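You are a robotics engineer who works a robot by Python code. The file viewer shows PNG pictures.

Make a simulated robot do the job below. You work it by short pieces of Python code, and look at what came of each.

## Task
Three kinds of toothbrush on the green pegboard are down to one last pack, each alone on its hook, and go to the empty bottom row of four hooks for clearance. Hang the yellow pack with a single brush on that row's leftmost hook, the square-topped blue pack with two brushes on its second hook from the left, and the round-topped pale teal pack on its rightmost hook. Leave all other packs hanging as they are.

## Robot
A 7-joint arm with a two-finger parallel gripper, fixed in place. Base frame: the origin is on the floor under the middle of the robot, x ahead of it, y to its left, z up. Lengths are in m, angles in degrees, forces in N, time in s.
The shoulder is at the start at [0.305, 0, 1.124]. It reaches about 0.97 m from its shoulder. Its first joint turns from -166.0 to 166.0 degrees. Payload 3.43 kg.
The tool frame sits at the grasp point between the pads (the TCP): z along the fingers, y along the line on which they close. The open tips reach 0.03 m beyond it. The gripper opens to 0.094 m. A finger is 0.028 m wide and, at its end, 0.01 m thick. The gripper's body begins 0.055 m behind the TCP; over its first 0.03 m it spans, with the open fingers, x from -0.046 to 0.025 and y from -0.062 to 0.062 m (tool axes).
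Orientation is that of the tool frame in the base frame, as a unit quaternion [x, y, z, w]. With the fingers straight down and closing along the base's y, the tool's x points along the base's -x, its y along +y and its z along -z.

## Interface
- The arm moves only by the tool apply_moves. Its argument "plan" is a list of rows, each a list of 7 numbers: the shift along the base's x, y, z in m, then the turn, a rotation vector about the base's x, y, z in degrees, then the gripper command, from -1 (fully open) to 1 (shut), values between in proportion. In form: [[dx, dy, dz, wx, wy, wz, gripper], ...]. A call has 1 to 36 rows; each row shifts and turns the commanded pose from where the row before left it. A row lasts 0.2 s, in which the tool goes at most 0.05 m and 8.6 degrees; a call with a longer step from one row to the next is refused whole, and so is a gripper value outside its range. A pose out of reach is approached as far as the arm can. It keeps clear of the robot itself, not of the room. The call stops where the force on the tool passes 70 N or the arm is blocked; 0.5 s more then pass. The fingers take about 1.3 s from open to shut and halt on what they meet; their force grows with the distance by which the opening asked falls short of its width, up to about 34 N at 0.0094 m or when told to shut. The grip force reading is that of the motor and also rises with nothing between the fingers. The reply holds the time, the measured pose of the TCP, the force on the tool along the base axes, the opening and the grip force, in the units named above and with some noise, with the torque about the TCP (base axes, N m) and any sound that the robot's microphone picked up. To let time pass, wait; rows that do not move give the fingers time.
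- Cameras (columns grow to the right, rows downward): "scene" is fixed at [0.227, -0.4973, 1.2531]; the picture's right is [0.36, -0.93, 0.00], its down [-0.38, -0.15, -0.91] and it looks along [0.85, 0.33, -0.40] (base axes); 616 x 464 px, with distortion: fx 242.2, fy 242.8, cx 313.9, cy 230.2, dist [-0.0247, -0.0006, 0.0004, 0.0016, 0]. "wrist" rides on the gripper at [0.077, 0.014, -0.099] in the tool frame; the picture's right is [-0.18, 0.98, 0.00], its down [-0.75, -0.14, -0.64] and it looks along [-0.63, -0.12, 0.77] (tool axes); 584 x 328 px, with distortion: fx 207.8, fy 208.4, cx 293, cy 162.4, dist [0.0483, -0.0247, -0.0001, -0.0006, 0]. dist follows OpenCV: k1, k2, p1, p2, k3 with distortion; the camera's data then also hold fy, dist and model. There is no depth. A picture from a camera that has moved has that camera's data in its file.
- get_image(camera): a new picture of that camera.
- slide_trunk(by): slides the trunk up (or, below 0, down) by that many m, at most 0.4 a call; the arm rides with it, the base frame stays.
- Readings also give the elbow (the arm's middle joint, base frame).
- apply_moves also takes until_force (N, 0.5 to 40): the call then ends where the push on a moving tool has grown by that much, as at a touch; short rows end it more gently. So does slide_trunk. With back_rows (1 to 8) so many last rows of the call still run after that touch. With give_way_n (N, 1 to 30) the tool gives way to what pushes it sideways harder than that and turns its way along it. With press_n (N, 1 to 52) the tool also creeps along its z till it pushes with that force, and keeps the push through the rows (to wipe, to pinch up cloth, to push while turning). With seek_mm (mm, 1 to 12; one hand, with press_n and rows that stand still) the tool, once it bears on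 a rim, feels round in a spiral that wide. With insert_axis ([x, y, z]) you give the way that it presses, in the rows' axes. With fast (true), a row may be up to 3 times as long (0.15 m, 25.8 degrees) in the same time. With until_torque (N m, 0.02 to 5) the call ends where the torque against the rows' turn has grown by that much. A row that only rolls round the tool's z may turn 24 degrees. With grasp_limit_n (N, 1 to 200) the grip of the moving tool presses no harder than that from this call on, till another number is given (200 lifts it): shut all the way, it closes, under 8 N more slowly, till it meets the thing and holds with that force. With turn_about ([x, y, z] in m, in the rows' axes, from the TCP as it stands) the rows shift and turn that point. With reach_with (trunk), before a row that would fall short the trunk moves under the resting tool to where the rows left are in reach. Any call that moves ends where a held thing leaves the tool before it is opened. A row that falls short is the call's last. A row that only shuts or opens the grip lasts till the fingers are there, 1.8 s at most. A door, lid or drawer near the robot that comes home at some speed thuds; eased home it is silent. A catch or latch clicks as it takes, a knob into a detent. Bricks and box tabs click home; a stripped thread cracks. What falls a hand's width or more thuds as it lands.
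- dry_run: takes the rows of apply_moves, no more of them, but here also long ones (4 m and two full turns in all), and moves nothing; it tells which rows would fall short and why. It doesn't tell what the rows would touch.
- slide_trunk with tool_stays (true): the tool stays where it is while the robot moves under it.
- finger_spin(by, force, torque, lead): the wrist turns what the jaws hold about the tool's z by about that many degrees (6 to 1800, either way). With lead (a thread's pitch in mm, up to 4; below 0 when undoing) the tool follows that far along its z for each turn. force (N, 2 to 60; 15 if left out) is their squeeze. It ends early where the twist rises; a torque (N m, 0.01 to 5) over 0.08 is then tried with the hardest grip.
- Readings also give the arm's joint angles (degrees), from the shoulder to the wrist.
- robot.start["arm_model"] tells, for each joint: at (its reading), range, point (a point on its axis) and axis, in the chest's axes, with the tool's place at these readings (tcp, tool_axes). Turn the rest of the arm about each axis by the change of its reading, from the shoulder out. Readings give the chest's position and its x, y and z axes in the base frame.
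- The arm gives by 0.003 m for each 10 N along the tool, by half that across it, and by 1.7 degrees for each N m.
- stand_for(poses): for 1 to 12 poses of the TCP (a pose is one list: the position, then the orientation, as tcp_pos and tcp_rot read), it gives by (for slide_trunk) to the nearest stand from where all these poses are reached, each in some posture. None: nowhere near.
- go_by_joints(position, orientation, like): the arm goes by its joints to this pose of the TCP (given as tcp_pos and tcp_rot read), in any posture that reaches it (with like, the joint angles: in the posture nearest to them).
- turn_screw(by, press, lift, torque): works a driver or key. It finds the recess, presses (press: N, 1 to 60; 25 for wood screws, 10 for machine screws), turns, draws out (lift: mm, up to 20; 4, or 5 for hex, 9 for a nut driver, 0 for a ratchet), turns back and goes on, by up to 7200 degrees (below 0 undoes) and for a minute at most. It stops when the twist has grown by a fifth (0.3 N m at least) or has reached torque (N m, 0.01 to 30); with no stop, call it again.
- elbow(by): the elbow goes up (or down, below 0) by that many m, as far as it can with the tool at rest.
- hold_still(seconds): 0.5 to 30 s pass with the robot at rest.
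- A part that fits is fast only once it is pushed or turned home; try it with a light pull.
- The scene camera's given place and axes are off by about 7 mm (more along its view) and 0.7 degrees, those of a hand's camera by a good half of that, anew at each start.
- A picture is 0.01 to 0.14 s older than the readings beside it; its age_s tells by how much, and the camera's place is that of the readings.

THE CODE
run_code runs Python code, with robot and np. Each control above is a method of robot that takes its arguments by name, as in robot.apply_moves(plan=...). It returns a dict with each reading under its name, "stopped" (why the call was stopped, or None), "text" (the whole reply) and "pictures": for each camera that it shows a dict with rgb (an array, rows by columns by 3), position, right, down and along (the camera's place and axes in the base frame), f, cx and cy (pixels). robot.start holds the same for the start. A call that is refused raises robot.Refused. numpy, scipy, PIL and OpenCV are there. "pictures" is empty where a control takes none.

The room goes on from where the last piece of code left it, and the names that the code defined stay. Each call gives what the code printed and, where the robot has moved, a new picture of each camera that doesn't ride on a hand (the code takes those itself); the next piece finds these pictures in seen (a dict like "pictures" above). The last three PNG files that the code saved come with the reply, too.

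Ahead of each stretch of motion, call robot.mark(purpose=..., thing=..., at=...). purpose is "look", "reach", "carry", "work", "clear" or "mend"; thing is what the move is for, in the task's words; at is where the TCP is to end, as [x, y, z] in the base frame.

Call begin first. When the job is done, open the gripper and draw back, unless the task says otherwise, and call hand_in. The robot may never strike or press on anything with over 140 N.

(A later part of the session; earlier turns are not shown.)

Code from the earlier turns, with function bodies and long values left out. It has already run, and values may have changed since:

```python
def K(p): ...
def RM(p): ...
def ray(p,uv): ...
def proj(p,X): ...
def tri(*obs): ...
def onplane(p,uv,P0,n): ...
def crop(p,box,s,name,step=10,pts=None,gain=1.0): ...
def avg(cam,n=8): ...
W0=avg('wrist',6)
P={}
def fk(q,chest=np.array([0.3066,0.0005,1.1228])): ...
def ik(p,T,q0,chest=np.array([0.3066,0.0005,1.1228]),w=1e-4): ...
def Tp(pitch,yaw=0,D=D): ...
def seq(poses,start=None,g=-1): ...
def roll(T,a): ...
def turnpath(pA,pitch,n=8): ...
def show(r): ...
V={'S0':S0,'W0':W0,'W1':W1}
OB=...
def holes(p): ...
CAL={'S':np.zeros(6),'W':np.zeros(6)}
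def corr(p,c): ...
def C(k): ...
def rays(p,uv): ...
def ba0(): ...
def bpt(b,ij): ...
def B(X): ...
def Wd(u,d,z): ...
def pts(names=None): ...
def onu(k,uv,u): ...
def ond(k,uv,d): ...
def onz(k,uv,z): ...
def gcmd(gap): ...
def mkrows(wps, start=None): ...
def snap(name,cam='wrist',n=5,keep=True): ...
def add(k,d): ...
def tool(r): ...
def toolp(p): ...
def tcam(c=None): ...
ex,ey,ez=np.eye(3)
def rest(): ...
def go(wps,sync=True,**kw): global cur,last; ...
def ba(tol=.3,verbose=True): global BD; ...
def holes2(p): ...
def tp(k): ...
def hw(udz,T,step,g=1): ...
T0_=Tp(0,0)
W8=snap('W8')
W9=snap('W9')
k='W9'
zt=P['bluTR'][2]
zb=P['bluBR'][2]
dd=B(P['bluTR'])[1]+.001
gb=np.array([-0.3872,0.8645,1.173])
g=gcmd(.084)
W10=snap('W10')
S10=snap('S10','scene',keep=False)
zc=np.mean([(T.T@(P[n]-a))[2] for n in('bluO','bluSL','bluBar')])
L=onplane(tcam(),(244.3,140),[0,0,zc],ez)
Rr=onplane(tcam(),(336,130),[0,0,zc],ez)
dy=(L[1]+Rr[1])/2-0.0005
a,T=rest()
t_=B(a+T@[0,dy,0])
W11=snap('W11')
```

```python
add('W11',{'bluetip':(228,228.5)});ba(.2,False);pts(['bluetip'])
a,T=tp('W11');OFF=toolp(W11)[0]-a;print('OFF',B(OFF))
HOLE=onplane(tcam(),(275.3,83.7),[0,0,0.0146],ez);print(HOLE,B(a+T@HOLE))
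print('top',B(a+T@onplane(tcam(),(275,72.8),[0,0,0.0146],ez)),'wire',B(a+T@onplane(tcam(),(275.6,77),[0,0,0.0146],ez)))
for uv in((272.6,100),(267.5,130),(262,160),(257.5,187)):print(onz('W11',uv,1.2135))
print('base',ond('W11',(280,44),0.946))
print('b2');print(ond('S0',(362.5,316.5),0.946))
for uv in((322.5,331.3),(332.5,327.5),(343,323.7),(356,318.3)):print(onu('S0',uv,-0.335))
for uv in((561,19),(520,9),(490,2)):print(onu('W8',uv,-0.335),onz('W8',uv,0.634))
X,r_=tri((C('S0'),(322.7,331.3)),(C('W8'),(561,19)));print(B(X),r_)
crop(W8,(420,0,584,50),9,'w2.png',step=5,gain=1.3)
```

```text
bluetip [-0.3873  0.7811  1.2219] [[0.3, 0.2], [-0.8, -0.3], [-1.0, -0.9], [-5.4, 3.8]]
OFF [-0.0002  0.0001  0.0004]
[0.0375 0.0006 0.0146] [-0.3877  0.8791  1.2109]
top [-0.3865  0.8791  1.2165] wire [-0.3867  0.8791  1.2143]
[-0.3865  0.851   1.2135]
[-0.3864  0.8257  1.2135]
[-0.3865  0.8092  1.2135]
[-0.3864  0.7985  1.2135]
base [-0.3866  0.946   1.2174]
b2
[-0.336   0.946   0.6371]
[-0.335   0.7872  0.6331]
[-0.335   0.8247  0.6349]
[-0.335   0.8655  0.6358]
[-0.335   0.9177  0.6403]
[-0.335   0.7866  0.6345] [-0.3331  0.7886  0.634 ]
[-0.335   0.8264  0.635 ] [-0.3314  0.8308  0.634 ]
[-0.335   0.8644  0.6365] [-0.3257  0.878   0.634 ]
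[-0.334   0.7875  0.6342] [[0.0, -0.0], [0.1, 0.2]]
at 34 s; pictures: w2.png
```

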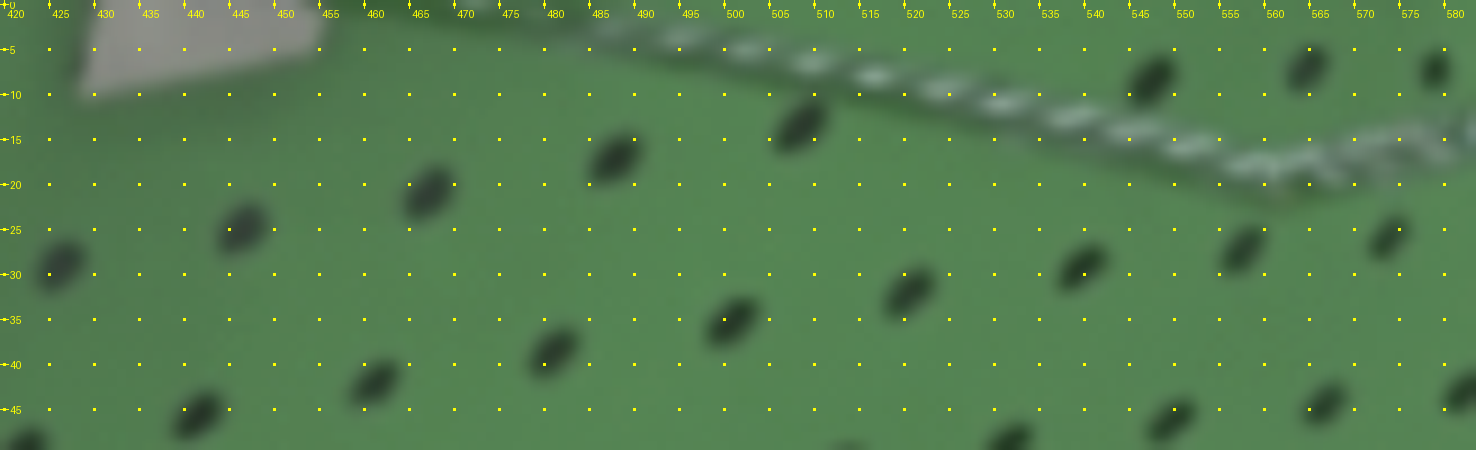

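```python
print('red front',onu('S0',(323.5,255),-0.338),'yellow2 front',onu('S0',(313.5,245),-0.415))
wps=[hw((-0.3865,0.873,1.2138),T0_,.007),hw((-0.3863,0.802,1.2136),T0_,.006),hw((-0.3862,0.781,1.2228),T0_,.005),hw((-0.3862,0.767,1.227),T0_,.005)]
T1=Tp(0,1);vr=HOLE-tcam()['position'];vr/=vr[2]
b2=Wd(-0.334,0.768,0.643);preb=B(b2-T1@vr*0.021);print(preb)
wps2=[hw((-0.384,0.735,1.222),T0_,.018),hw((-0.334,0.732,0.70),T1,.045),hw(preb,T1,.018)]
cur=rest();print(robot.dry_run(plan=mkrows([(w[0],w[1],1,1) for w in wps+wps2+[hw((-0.335,0.84,0.63),T1,1)]])[0])['text'])
robot.mark(purpose='carry',thing='square-topped blue pack with two brushes',at=Wd(-0.335,0.822,0.595).tolist())
go(wps,until_force=6)
W12=snap('W12',keep=False)
crop(W12,(150,0,450,220),5,'w.png',step=10,pts=proj(corr(W12,CAL['W']),[P['bluetip']]))
```

```text
red front [-0.338   0.7844  0.9207] yellow2 front [-0.415   0.7874  0.916 ]
[-0.3307  0.7471  0.6499]
every row is in reach
21 rows; read [-0.3873  0.7527  1.1898] rest [-0.386   0.7518  1.1878] aim [-0.387   0.7525  1.1899] roterr [ 0.012  -0.132   0.0242] STOPPED None
clock: 39.2
tcp_pos: [0.8061, -0.2584, 1.1898]
tcp_rot: [0.653, -0.27, 0.654, 0.27]
ft_force: [-0.5, -0.5, -1.1]
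ft_torque: [0.01, 0.02, -0.02]
finger_gap: 0.0595
finger_force: 9.4
joint angles: [74.9, 81.5, -72.8, 132.8, 1.3, -101.6, -108.7]
elbow: [0.4468, -0.3727, 1.0748]
joints allow a turn about the tool's z of: [360.0, -70.0]
trunk travel left (down, up): [-0.239, 0.251]
chest position: [0.3054, -0.0014, 1.1218]
chest axes: [[1.0, 0.0, -0.0014], [0.0, 1.0, 0.0006], [0.0014, -0.0006, 1.0]]
at 39 s; pictures: scene, w.png
```

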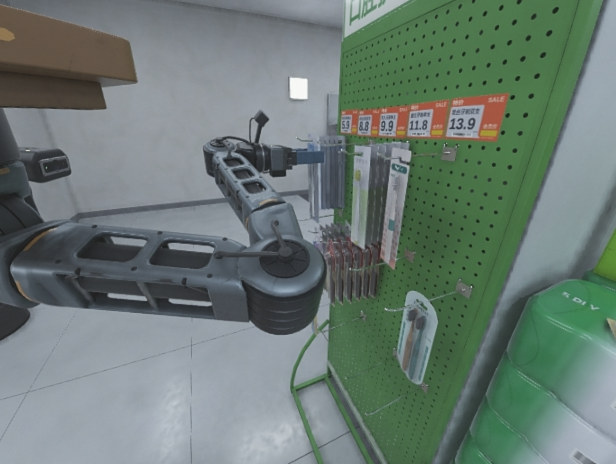

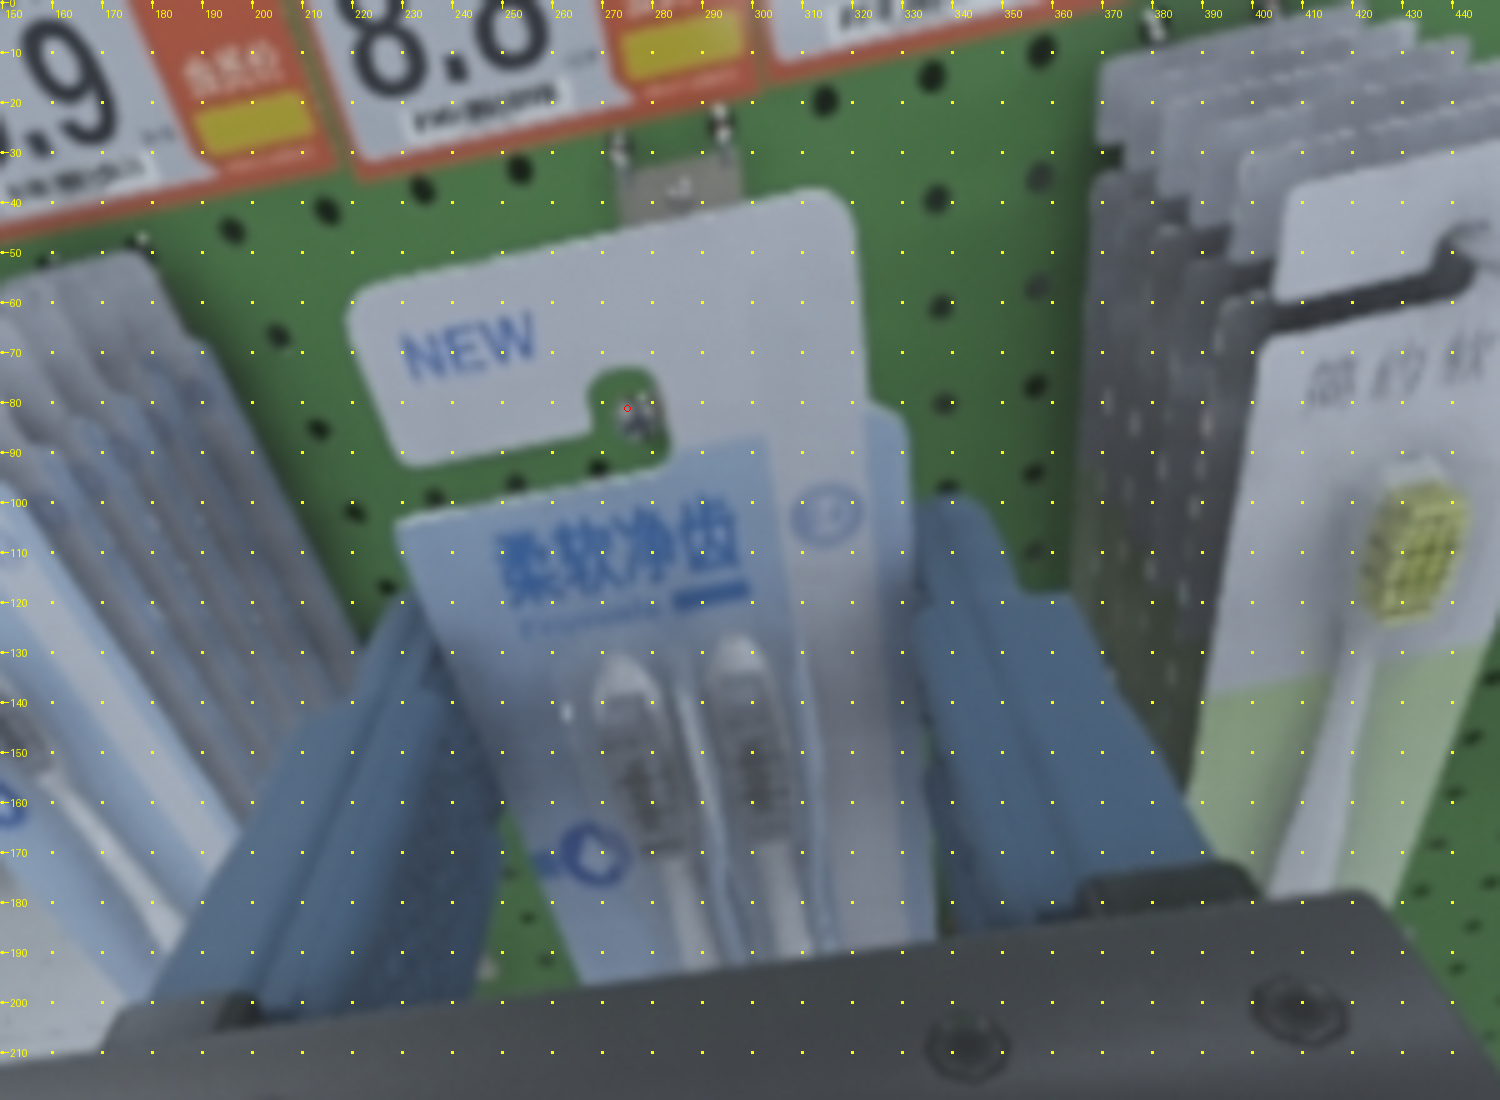

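```python
go(wps2)
W13=snap('W13');S13=snap('S13','scene',keep=False)
crop(W13,(0,0,584,328),3,'w.png',step=20,pts=proj(C('W13'),[b2,P['b3tip']]))
crop(W13,(240,55,320,115),16,'w2.png',step=5,gain=1.3,pts=np.r_[proj(C('W13'),[b2]),proj(tcam(),HOLE)])
crop(S13,(260,290,380,400),8,'s.png',step=10,pts=proj(C('S0'),[b2,toolp(W13)[0]+toolp(W13)[1]@HOLE]))
```

```text
17 rows; read [-0.3336  0.7319  0.615 ] rest [-0.3337  0.7311  0.6132] aim [-0.3312  0.7325  0.6129] roterr [ 0.0176  0.2957 -0.3937] STOPPED None
clock: 43.5
tcp_pos: [0.7534, -0.2816, 0.615]
tcp_rot: [0.657, -0.266, 0.653, 0.268]
ft_force: [0.3, 0.2, -0.7]
ft_torque: [-0.02, 0.04, -0.02]
finger_gap: 0.0595
finger_force: 10.0
joint angles: [84.7, 48.4, -133.0, 87.0, -55.1, -80.9, -56.8]
elbow: [0.3618, -0.2795, 0.8387]
joints allow a turn about the tool's z of: [240.0, -130.0]
trunk travel left (down, up): [-0.239, 0.251]
chest position: [0.3062, -0.0006, 1.1235]
chest axes: [[1.0, 0.0, -0.0013], [0.0, 1.0, 0.0005], [0.0013, -0.0005, 1.0]]
at 44 s; pictures: scene, w.png, w2.png, s.png
```

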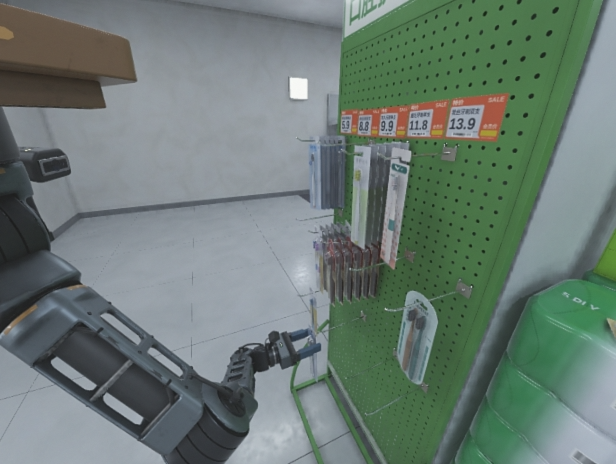

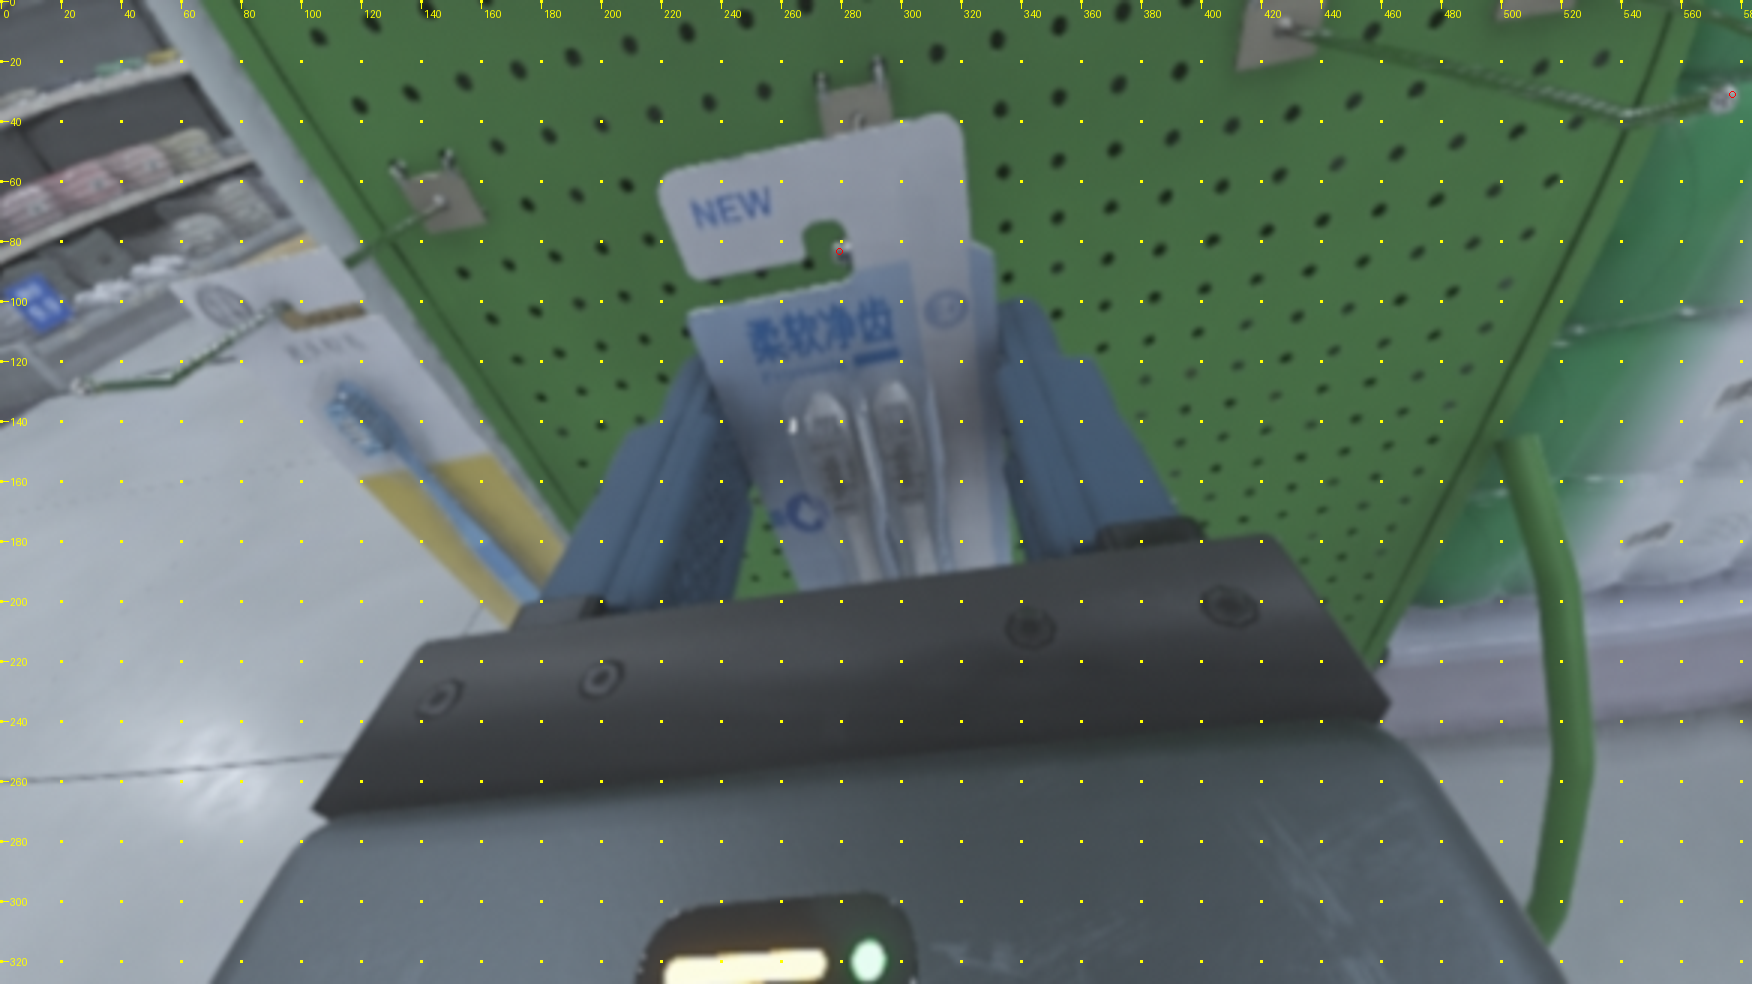

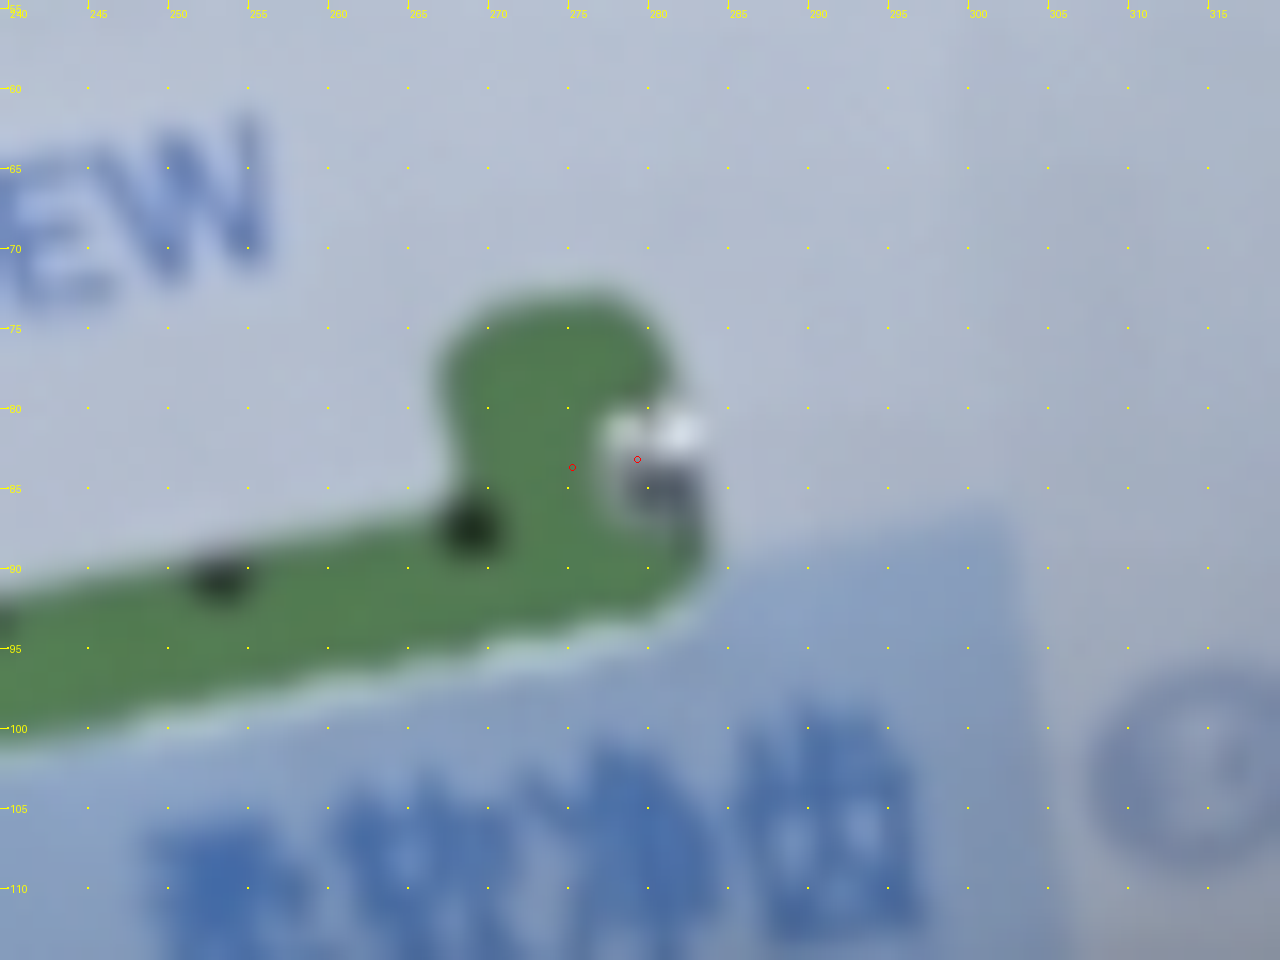

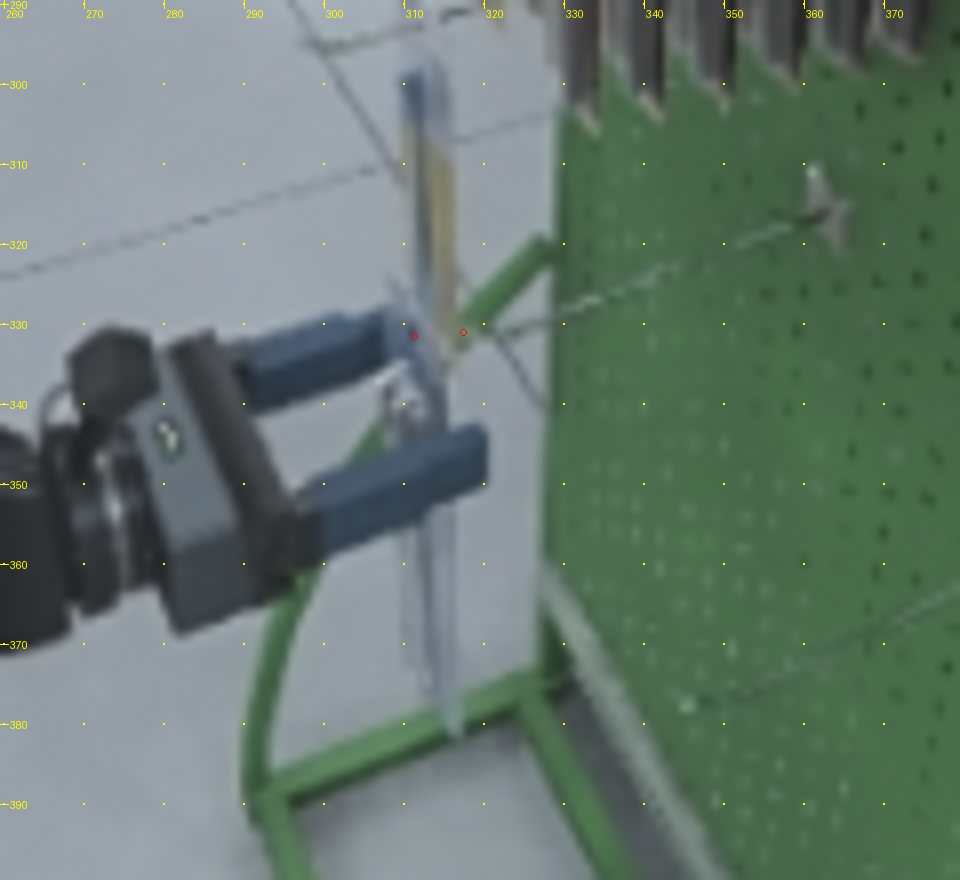

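```python
tip=ond('W13',(280.7,83.5),0.768);print(tip);OFF=np.zeros(3)
print('base',ond('W13',(286,40.5),0.946))
u,d,z=tip
T1=rest()[1]
go([hw((u+0.0003,d-0.005,z+0.002),T1,.005)],until_force=4)
W14=snap('W14')
crop(W14,(240,55,320,115),16,'w2.png',step=5,gain=1.3,pts=np.r_[proj(C('W14'),[Wd(*tip)]),proj(tcam(),HOLE)])
```

```text
[-0.3332  0.768   0.6427]
base [-0.3364  0.946   0.6353]
4 rows; read [-0.3335  0.7517  0.609 ] rest [-0.3338  0.75    0.6085] aim [-0.3332  0.7482  0.6072] roterr [-0.0096 -0.053  -0.1117] STOPPED None
clock: 45.0
tcp_pos: [0.7674, -0.2957, 0.609]
tcp_rot: [0.656, -0.267, 0.653, 0.268]
ft_force: [-0.3, -1.0, 0.1]
ft_torque: [-0.01, -0.01, 0.0]
finger_gap: 0.0595
finger_force: 9.8
joint angles: [82.9, 48.3, -131.2, 83.6, -54.7, -79.0, -55.2]
elbow: [0.3692, -0.275, 0.8368]
joints allow a turn about the tool's z of: [240.0, -130.0]
trunk travel left (down, up): [-0.239, 0.251]
chest position: [0.3062, -0.0006, 1.1235]
chest axes: [[1.0, 0.0, -0.0013], [0.0, 1.0, 0.0005], [0.0013, -0.0005, 1.0]]
at 45 s; pictures: scene, w2.png
```

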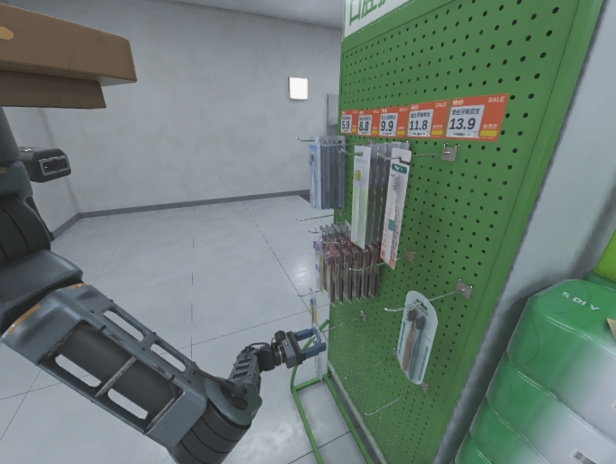

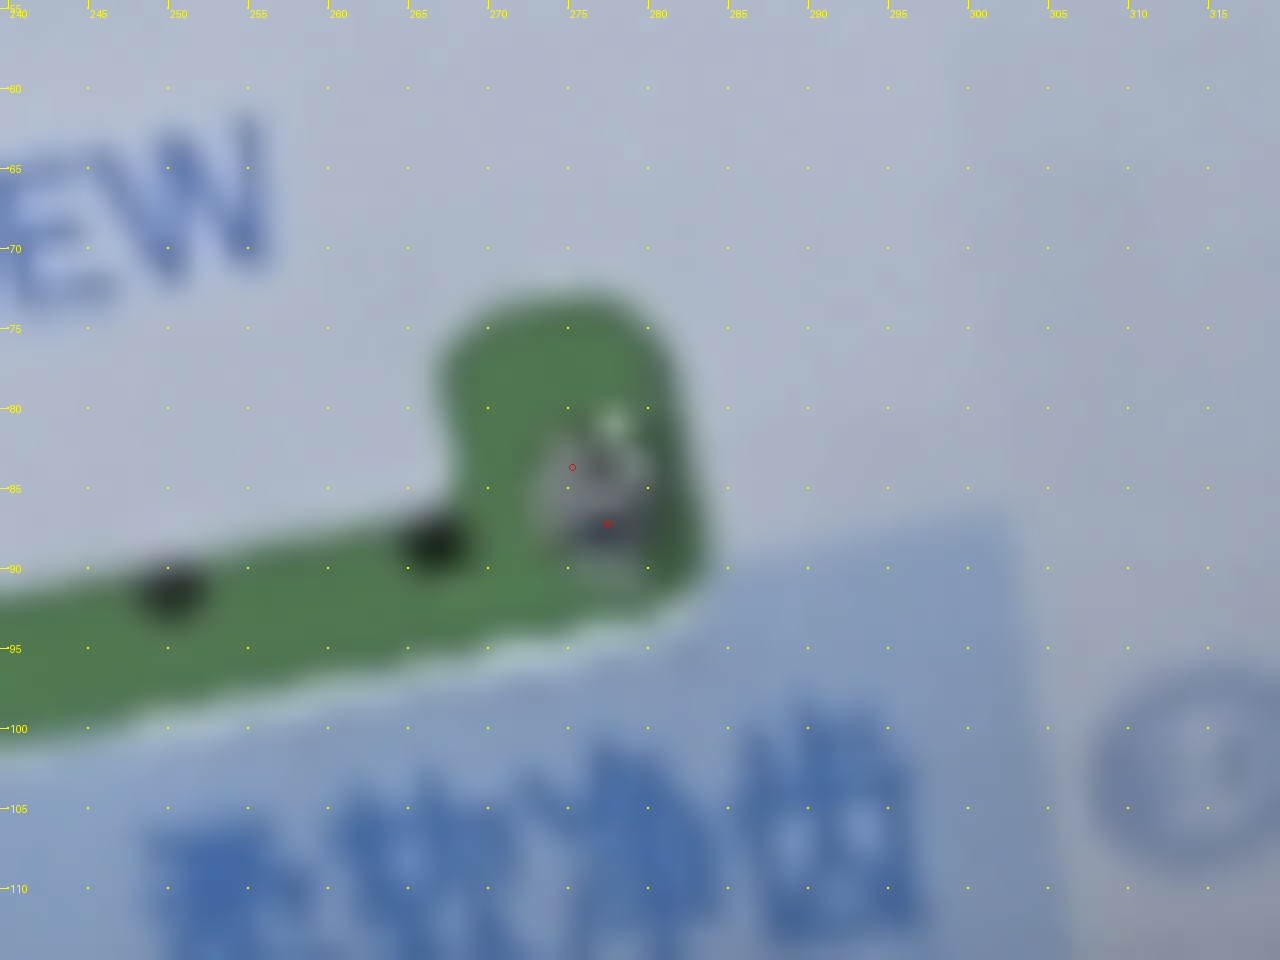

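```python
tip=ond('W14',(277.3,86.3),0.768);print(tip);u,d,z=tip;u+=0.0004
wps=[hw((u,d+0.001,z),T1,.006),hw((u-0.0003,d+0.020,z-0.0088),T1,.005),hw((u-0.001,d+0.063,z-0.009),T1,.006),hw((u-0.0013,d+0.069,z-0.0115),T1,.004)]
go(wps,until_force=5)
W15=snap('W15',keep=False);S15=snap('S15','scene',keep=False)
crop(W15,(150,0,450,220),5,'w.png',step=10)
crop(S15,(280,280,400,400),8,'s.png',step=10)
```

```text
[-0.3331  0.768   0.6432]
16 rows; read [-0.3335  0.8232  0.5958] rest [-0.3311  0.8214  0.5953] aim [-0.3344  0.8222  0.5942] roterr [-0.1511  0.0345  0.5602] STOPPED None
clock: 48.7
tcp_pos: [0.8179, -0.3463, 0.5958]
tcp_rot: [0.658, -0.262, 0.654, 0.265]
ft_force: [0.7, 3.4, -0.2]
ft_torque: [-0.09, 0.05, 0.06]
finger_gap: 0.0595
finger_force: 9.8
joint angles: [74.8, 48.7, -124.2, 69.2, -53.2, -70.7, -48.5]
elbow: [0.412, -0.2656, 0.8392]
joints allow a turn about the tool's z of: [230.0, -140.0]
trunk travel left (down, up): [-0.239, 0.251]
chest position: [0.3063, -0.0006, 1.1235]
chest axes: [[1.0, 0.0, -0.0014], [0.0, 1.0, 0.0004], [0.0014, -0.0004, 1.0]]
at 49 s; pictures: scene, w.png, s.png
```

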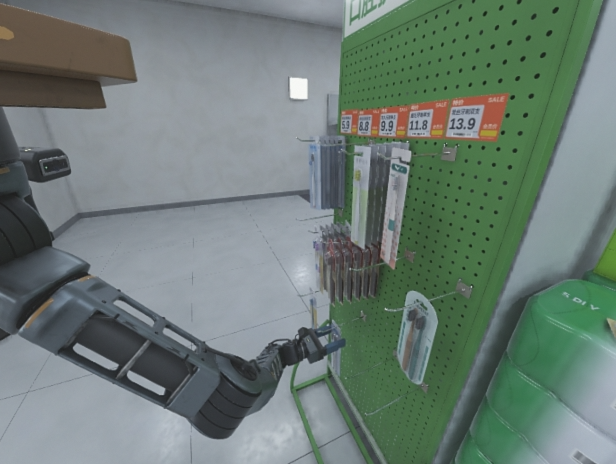

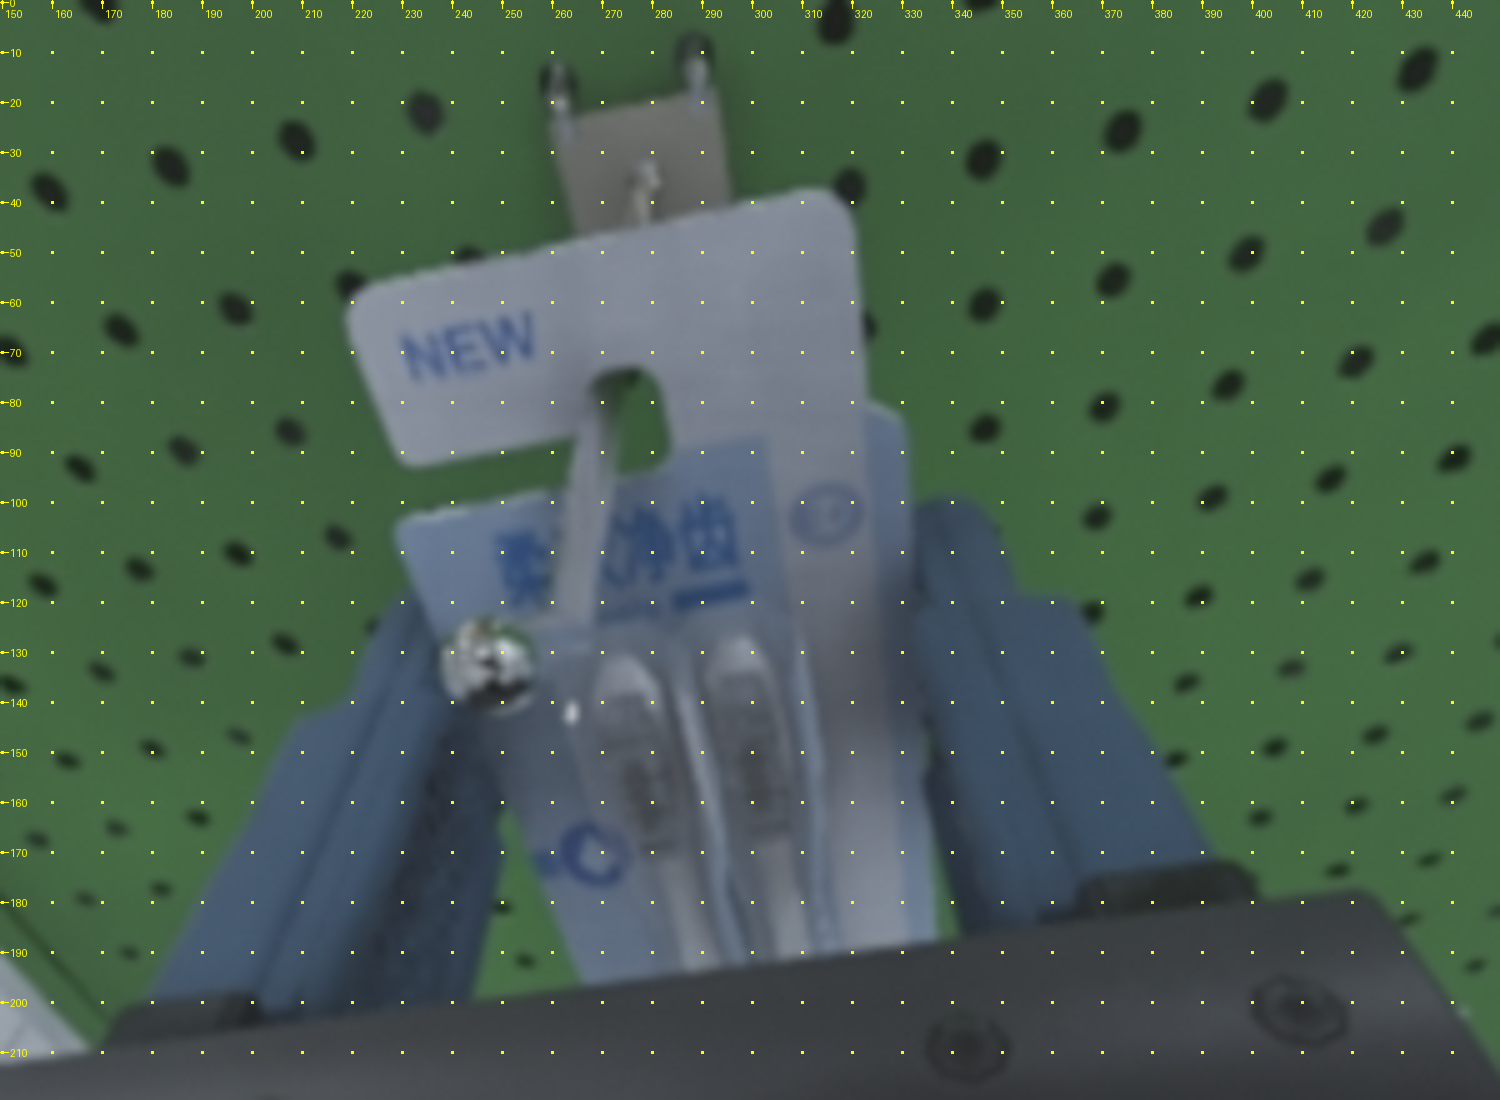

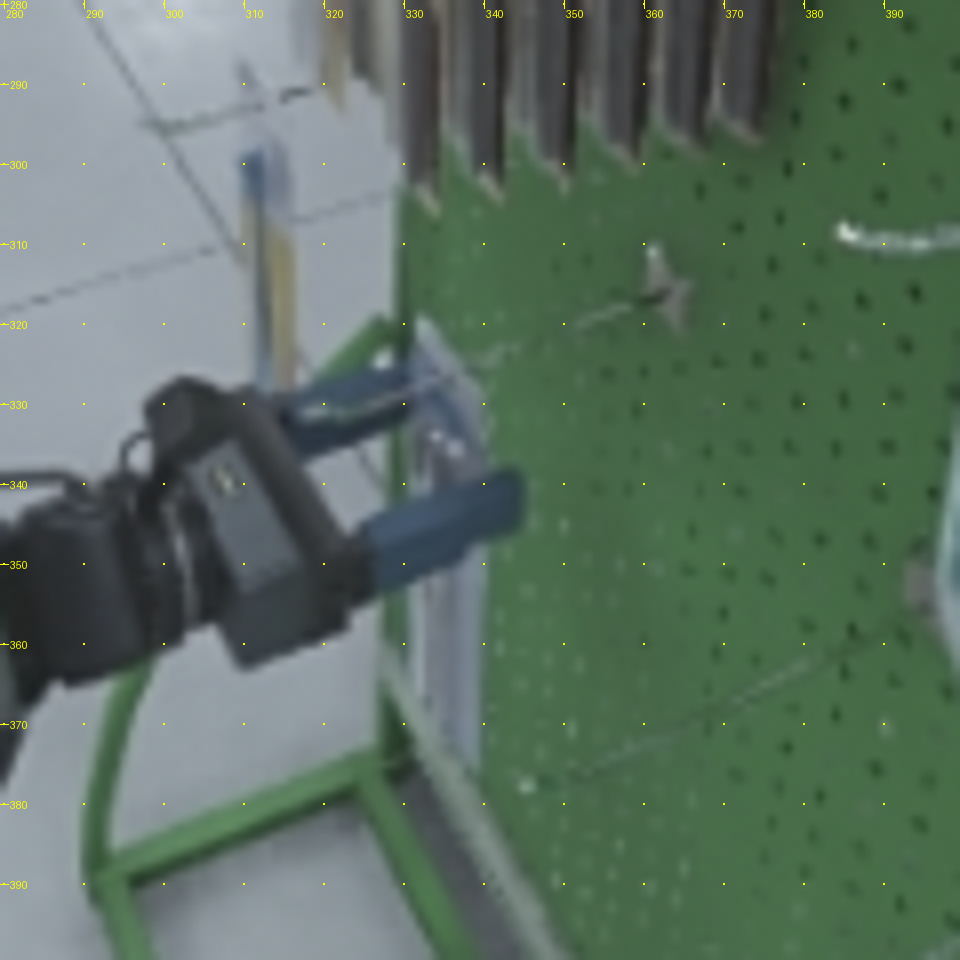

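```python
a,T=rest();ua,da,za=B(a);ua-=0.0025;za-=0.001;g=gcmd(.086)
robot.mark(purpose='clear',thing='square-topped blue pack with two brushes',at=Wd(ua+.015,0.715,za+.015).tolist())
go([((ua,da,za),T,1,.02),((ua,da,za),T,g,.02),((ua+.0005,da-.025,za),T,g,.0125),((ua+.001,0.77,za),T,g,.03),((ua+.015,0.715,za+.015),T,g,.03)])
W16=snap('W16');S16=snap('S16','scene',keep=False)
crop(W16,(0,0,584,328),3,'w.png',step=20)
crop(W9,(440,140,584,290),8,'w2.png',step=10)
crop(W0,(0,0,150,100),9,'w3.png',step=10)
add('S0',{'teb1':(404,369.7),'teb2':(410.5,378.7),'tehole':(420.5,303.3)});add('W0',{'teb1':(72,49.5),'teb2':(63,43.5)});add('W1',{'teb1':(514.5,69),'teb2':(525.3,67.7)});add('W9',{'tehole':(548,186)})
pts(['teb1','teb2','tehole'])
for uu in(-.037,-.045,-.055,-.065):print(onu('S0',(385,308.6),uu),onu('S0',(393.5,310),uu))
```

```text
8 rows; read [-0.3212  0.7172  0.6096] rest [-0.3206  0.7148  0.6085] aim [-0.3186  0.715   0.6093] roterr [0.2052 0.2208 0.0652] STOPPED None
clock: 51.1
tcp_pos: [0.7343, -0.28, 0.6096]
tcp_rot: [0.659, -0.262, 0.654, 0.265]
ft_force: [-0.1, 0.5, -0.4]
ft_torque: [0.0, 0.02, 0.0]
finger_gap: 0.0862
finger_force: 0.1
joint angles: [87.4, 48.7, -136.2, 88.7, -56.6, -81.6, -56.1]
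elbow: [0.3453, -0.2829, 0.8366]
joints allow a turn about the tool's z of: [240.0, -130.0]
trunk travel left (down, up): [-0.239, 0.251]
chest position: [0.3062, -0.0006, 1.1235]
chest axes: [[1.0, 0.0001, -0.0013], [-0.0001, 1.0, 0.0004], [0.0013, -0.0004, 1.0]]
teb1 [-0.0548  0.854   0.7555] [[0.1, -0.3], [-0.3, -0.5], [-0.5, 0.0]]
teb2 [-0.0327  0.8523  0.7544] [[0.1, -0.3], [-0.5, -0.2], [-0.5, 0.5]]
tehole [-0.0436  0.843   0.9579] [[0.9, -0.8], [0.2, 1.6]]
[-0.037   0.7489  0.9819] [-0.037   0.7685  0.972 ]
[-0.045   0.7568  0.9727] [-0.045   0.7771  0.9625]
[-0.055   0.7667  0.9612] [-0.055   0.7879  0.9506]
[-0.065   0.7767  0.9497] [-0.065   0.7986  0.9386]
at 51 s; pictures: scene, w.png, w2.png, w3.png
```

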